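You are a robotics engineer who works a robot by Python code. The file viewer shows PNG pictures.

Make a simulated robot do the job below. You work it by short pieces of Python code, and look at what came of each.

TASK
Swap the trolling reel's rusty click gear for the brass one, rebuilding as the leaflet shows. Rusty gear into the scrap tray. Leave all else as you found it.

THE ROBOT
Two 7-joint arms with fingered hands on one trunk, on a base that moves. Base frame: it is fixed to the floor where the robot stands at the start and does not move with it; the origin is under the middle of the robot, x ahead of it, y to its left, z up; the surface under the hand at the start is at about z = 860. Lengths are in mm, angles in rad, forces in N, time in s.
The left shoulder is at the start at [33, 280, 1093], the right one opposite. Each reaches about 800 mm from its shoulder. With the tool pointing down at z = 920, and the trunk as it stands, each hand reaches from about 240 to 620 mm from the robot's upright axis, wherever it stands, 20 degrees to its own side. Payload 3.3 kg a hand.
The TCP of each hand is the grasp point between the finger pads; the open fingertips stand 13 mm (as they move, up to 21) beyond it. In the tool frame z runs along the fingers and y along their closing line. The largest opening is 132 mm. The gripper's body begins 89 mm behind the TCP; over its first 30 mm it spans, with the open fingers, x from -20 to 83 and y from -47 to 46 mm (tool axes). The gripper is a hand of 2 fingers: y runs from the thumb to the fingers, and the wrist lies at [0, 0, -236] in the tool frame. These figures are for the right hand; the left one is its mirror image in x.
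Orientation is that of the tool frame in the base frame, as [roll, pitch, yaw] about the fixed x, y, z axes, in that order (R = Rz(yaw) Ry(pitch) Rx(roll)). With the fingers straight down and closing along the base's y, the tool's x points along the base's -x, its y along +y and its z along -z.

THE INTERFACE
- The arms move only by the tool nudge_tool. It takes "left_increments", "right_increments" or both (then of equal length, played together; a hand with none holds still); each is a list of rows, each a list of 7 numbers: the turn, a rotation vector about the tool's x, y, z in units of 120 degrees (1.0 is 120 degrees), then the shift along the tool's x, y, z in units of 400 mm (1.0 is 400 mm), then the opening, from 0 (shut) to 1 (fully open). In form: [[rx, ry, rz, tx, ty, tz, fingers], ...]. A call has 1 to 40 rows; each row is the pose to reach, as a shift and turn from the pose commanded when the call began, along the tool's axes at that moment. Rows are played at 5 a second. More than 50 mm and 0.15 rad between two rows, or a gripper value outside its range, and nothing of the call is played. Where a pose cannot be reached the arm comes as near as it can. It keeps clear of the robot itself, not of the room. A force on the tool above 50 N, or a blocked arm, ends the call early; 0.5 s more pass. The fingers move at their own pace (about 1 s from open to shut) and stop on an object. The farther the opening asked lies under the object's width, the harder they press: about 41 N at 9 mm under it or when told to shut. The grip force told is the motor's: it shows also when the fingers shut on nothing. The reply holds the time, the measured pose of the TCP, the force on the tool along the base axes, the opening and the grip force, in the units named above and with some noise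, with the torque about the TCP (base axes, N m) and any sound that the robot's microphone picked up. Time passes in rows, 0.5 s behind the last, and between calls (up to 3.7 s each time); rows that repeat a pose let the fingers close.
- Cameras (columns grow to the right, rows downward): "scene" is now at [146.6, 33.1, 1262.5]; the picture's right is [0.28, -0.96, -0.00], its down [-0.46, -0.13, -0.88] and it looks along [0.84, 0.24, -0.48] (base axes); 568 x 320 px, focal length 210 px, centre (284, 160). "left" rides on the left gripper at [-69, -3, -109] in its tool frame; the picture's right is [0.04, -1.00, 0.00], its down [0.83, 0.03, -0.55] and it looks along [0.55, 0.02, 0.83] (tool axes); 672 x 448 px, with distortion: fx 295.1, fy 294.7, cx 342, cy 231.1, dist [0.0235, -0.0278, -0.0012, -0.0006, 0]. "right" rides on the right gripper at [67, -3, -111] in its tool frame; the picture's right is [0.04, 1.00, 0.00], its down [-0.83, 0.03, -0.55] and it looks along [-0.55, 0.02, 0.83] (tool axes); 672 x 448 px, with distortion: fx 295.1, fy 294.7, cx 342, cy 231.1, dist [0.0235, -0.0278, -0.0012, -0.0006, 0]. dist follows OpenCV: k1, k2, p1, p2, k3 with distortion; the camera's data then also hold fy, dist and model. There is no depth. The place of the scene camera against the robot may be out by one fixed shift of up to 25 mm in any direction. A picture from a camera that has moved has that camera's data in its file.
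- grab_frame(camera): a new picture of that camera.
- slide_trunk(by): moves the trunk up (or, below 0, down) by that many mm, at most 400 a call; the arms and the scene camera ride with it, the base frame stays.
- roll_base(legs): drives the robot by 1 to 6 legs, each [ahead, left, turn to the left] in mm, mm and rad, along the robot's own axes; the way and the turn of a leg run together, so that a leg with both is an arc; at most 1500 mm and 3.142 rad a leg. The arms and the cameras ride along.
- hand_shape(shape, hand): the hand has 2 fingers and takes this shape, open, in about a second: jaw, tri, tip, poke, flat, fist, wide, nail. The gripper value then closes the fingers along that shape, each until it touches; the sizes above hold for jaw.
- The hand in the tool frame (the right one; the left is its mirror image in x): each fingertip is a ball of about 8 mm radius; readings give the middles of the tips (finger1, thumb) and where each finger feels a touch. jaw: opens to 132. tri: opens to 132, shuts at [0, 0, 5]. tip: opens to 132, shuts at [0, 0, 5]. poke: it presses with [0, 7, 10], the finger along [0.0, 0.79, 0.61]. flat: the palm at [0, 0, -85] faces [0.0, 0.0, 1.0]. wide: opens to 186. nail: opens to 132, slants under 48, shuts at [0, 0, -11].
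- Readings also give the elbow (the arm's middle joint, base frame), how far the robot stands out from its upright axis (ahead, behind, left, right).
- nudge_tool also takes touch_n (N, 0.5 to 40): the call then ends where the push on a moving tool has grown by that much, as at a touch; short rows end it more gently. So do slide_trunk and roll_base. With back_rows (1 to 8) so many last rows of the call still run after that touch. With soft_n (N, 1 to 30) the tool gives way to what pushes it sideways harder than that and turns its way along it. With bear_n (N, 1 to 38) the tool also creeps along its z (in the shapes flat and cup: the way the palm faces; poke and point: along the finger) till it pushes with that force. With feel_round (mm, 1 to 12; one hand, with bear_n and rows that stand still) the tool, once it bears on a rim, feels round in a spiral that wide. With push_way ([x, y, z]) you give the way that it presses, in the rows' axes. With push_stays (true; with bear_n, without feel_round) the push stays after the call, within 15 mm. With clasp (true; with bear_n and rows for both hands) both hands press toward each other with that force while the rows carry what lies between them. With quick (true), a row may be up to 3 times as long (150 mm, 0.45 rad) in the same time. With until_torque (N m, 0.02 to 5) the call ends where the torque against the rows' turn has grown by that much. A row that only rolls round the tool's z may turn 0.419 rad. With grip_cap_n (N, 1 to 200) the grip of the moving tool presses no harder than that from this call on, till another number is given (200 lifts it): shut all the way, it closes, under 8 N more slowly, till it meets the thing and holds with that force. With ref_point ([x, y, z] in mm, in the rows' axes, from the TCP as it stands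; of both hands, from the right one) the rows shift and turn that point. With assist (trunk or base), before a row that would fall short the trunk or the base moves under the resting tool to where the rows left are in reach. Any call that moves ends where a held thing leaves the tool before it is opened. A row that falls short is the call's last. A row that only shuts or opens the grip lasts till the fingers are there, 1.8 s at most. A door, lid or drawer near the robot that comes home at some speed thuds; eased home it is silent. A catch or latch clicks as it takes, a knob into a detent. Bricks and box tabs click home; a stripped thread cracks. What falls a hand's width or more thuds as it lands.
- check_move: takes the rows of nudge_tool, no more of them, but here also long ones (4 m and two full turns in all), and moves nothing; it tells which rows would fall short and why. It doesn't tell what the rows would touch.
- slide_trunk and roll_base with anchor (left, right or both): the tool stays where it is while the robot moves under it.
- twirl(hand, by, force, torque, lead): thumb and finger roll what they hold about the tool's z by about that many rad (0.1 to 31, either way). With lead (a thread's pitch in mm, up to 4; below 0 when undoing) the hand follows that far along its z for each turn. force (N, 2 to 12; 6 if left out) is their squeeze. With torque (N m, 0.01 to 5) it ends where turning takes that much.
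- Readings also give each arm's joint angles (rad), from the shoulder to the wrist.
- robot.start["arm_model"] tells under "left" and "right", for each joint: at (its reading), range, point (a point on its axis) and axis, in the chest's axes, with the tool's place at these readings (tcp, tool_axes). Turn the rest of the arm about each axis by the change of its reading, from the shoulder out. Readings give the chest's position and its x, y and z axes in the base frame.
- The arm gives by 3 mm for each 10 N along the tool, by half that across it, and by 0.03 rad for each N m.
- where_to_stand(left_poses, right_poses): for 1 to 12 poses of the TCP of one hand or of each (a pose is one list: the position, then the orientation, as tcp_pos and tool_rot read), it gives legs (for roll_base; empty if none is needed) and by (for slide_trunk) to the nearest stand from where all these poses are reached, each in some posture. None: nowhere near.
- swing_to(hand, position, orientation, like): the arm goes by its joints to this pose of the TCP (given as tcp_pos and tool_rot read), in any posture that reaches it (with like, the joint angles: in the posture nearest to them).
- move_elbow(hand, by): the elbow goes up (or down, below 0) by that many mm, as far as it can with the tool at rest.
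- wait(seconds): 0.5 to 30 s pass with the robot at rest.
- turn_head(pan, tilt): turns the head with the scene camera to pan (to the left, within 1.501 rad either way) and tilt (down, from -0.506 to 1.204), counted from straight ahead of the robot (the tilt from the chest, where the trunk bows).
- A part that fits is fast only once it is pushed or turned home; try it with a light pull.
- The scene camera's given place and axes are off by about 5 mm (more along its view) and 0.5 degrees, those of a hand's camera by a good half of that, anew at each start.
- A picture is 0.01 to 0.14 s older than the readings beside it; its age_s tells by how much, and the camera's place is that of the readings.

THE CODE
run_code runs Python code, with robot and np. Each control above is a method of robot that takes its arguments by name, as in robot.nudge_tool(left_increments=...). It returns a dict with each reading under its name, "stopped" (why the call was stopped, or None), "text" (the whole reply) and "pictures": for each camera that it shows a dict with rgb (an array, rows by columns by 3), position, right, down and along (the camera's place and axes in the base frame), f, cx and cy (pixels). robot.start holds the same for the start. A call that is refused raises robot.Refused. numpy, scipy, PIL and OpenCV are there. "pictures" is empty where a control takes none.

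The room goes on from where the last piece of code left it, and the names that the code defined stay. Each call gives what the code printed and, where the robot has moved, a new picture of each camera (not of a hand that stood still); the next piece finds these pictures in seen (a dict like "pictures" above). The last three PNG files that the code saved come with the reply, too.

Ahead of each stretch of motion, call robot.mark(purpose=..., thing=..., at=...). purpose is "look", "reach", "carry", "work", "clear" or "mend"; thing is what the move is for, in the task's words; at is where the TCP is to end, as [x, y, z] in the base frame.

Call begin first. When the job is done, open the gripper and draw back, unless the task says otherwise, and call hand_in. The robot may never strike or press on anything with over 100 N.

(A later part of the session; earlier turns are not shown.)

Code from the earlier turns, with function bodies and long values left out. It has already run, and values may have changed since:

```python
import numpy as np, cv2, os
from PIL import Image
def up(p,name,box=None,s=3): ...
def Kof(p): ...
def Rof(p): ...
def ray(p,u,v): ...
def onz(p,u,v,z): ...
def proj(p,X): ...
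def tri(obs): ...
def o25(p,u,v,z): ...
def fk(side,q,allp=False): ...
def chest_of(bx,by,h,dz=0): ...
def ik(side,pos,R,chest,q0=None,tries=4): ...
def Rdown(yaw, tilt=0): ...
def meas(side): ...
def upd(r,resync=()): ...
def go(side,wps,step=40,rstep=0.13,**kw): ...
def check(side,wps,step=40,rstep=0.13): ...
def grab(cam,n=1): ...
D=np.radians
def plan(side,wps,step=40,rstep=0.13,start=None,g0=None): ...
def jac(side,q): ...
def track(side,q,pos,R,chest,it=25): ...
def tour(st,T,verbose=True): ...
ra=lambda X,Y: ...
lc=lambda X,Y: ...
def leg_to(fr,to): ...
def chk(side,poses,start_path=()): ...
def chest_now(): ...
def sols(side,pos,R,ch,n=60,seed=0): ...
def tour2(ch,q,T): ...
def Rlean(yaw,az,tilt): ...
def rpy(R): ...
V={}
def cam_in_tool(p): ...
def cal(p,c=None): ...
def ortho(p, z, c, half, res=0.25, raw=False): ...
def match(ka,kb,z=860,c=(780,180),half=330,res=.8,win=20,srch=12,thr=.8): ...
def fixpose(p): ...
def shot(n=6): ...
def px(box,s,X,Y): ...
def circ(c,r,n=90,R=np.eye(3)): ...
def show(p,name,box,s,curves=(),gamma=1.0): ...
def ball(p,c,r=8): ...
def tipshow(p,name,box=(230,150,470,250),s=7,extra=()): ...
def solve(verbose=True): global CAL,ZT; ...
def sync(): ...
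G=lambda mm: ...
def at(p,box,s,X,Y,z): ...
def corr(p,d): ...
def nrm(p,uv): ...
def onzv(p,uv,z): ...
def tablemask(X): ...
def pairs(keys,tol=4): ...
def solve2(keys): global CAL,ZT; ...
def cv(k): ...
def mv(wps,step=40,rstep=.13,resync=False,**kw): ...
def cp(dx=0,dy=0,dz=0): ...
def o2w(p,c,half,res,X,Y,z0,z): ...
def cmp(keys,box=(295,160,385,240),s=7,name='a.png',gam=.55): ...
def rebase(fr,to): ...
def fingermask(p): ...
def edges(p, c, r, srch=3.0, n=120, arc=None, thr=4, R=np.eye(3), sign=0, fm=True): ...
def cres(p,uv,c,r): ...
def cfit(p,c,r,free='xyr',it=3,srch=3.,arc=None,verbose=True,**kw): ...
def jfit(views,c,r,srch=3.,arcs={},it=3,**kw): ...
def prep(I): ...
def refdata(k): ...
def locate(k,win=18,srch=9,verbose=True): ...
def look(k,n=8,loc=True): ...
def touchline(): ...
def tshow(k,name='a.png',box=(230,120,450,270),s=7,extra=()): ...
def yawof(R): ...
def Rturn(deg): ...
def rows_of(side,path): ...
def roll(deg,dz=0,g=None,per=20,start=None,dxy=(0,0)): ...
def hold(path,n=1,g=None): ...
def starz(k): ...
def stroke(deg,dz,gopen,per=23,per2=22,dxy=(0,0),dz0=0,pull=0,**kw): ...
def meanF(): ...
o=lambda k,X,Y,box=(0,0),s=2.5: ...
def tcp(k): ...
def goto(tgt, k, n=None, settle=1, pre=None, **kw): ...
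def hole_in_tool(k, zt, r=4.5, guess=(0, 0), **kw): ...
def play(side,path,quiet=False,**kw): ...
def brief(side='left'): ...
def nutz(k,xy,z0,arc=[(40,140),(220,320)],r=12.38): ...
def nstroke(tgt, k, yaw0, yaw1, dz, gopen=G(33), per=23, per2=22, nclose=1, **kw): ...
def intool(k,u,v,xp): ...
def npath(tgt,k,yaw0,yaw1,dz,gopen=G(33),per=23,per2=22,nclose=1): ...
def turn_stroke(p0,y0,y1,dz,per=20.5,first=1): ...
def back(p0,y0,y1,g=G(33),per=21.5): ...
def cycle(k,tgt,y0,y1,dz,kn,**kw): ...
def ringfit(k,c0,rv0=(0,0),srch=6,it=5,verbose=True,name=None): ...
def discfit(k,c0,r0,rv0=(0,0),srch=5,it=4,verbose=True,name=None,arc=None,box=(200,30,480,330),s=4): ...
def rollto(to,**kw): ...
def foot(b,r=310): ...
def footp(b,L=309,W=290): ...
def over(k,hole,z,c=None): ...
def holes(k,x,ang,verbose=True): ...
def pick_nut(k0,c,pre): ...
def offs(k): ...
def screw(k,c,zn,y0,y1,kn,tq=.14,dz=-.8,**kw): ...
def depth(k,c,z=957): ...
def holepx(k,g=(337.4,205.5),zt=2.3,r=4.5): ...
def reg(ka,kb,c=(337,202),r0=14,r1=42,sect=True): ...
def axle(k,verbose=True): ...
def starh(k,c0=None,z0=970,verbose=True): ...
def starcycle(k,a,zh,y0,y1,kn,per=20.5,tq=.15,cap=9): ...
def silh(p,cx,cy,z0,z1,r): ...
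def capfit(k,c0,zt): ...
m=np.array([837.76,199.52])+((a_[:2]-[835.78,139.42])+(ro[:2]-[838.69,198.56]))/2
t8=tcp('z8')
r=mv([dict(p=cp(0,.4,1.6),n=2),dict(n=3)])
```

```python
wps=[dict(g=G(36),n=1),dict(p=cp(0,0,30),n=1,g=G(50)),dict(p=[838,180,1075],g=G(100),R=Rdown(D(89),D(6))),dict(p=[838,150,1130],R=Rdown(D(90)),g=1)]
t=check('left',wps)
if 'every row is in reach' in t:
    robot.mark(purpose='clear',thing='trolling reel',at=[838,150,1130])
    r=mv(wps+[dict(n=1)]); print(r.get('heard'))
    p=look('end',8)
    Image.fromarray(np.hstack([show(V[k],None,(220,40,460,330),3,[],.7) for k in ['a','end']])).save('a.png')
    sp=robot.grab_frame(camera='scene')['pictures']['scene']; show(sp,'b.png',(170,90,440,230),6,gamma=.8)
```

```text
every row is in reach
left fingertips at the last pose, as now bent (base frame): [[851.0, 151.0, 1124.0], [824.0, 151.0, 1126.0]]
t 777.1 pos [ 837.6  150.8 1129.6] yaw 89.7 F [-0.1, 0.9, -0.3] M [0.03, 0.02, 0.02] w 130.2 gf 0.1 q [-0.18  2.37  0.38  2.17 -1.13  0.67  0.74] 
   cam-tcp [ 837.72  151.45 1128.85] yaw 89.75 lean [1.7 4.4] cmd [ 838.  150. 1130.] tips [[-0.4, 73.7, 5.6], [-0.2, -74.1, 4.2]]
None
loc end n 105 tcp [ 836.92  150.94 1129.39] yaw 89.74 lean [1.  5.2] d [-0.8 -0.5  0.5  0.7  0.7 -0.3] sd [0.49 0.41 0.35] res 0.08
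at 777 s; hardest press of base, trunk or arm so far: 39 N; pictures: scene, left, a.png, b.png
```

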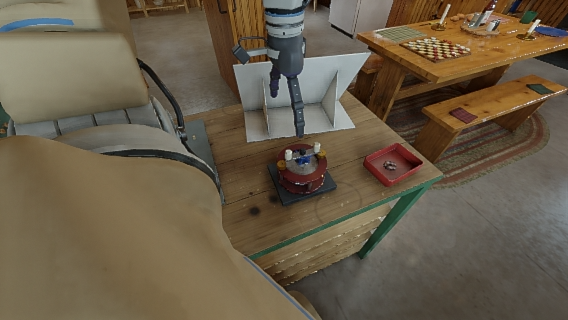

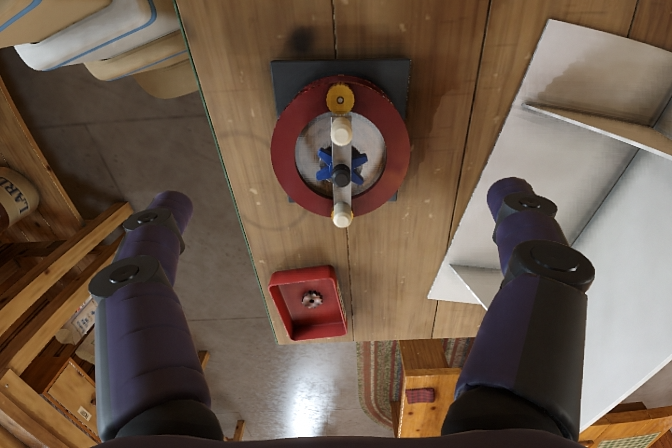

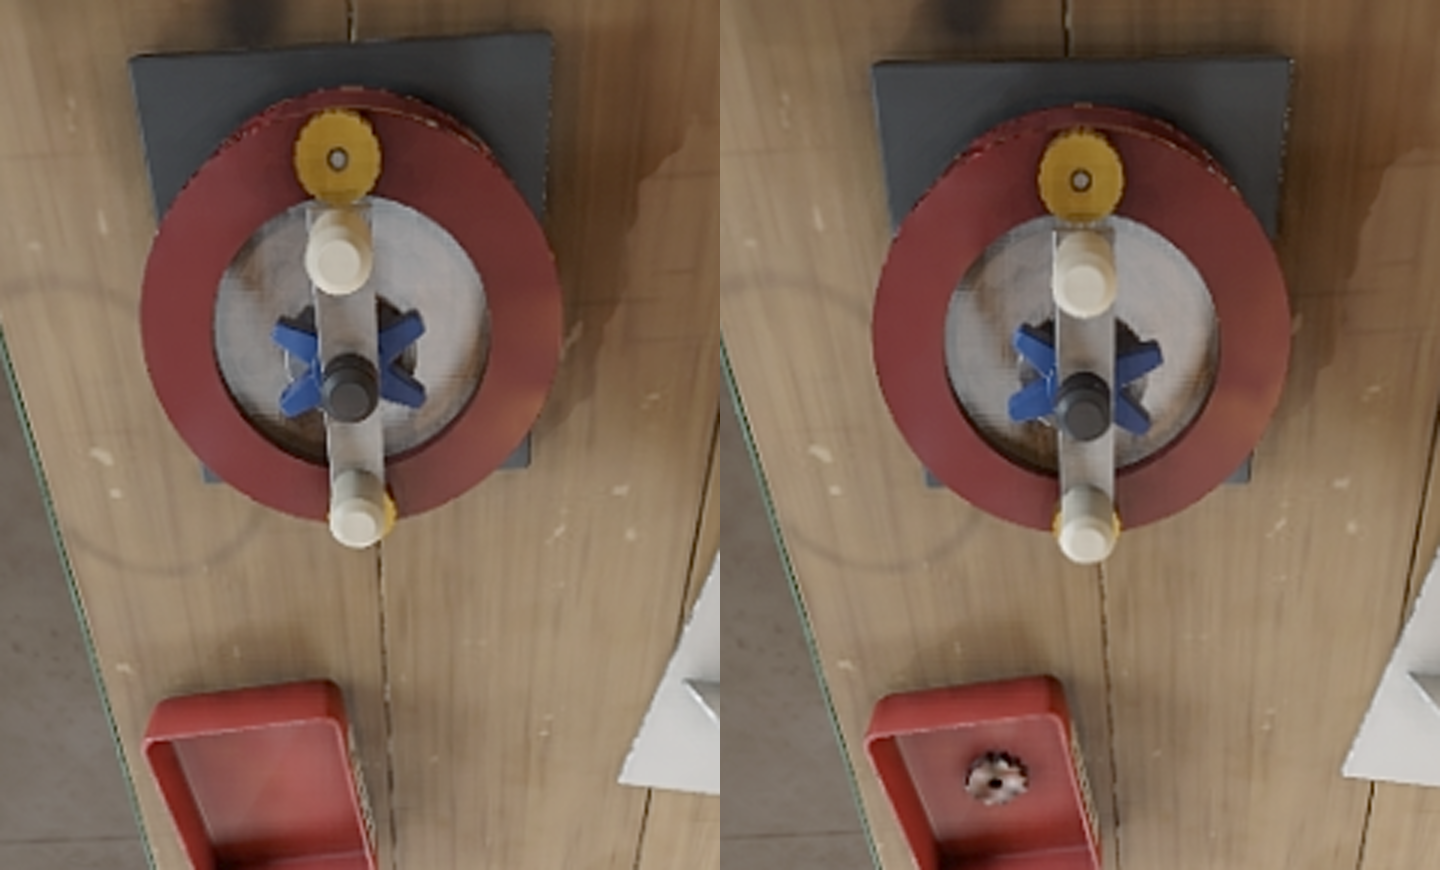

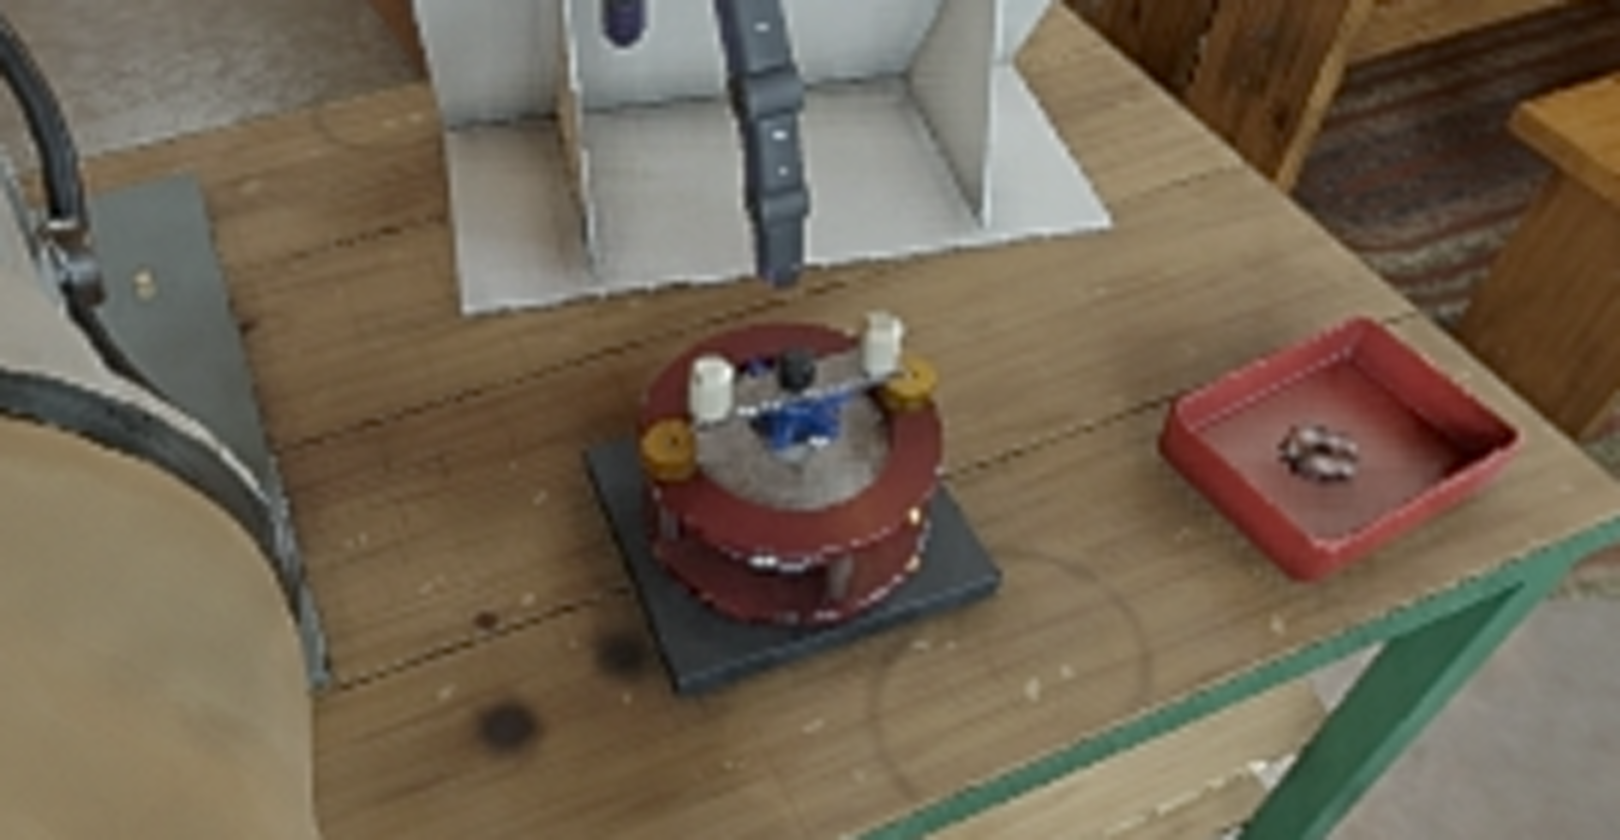

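Request:
hand_in()

```text
Handed in.
```

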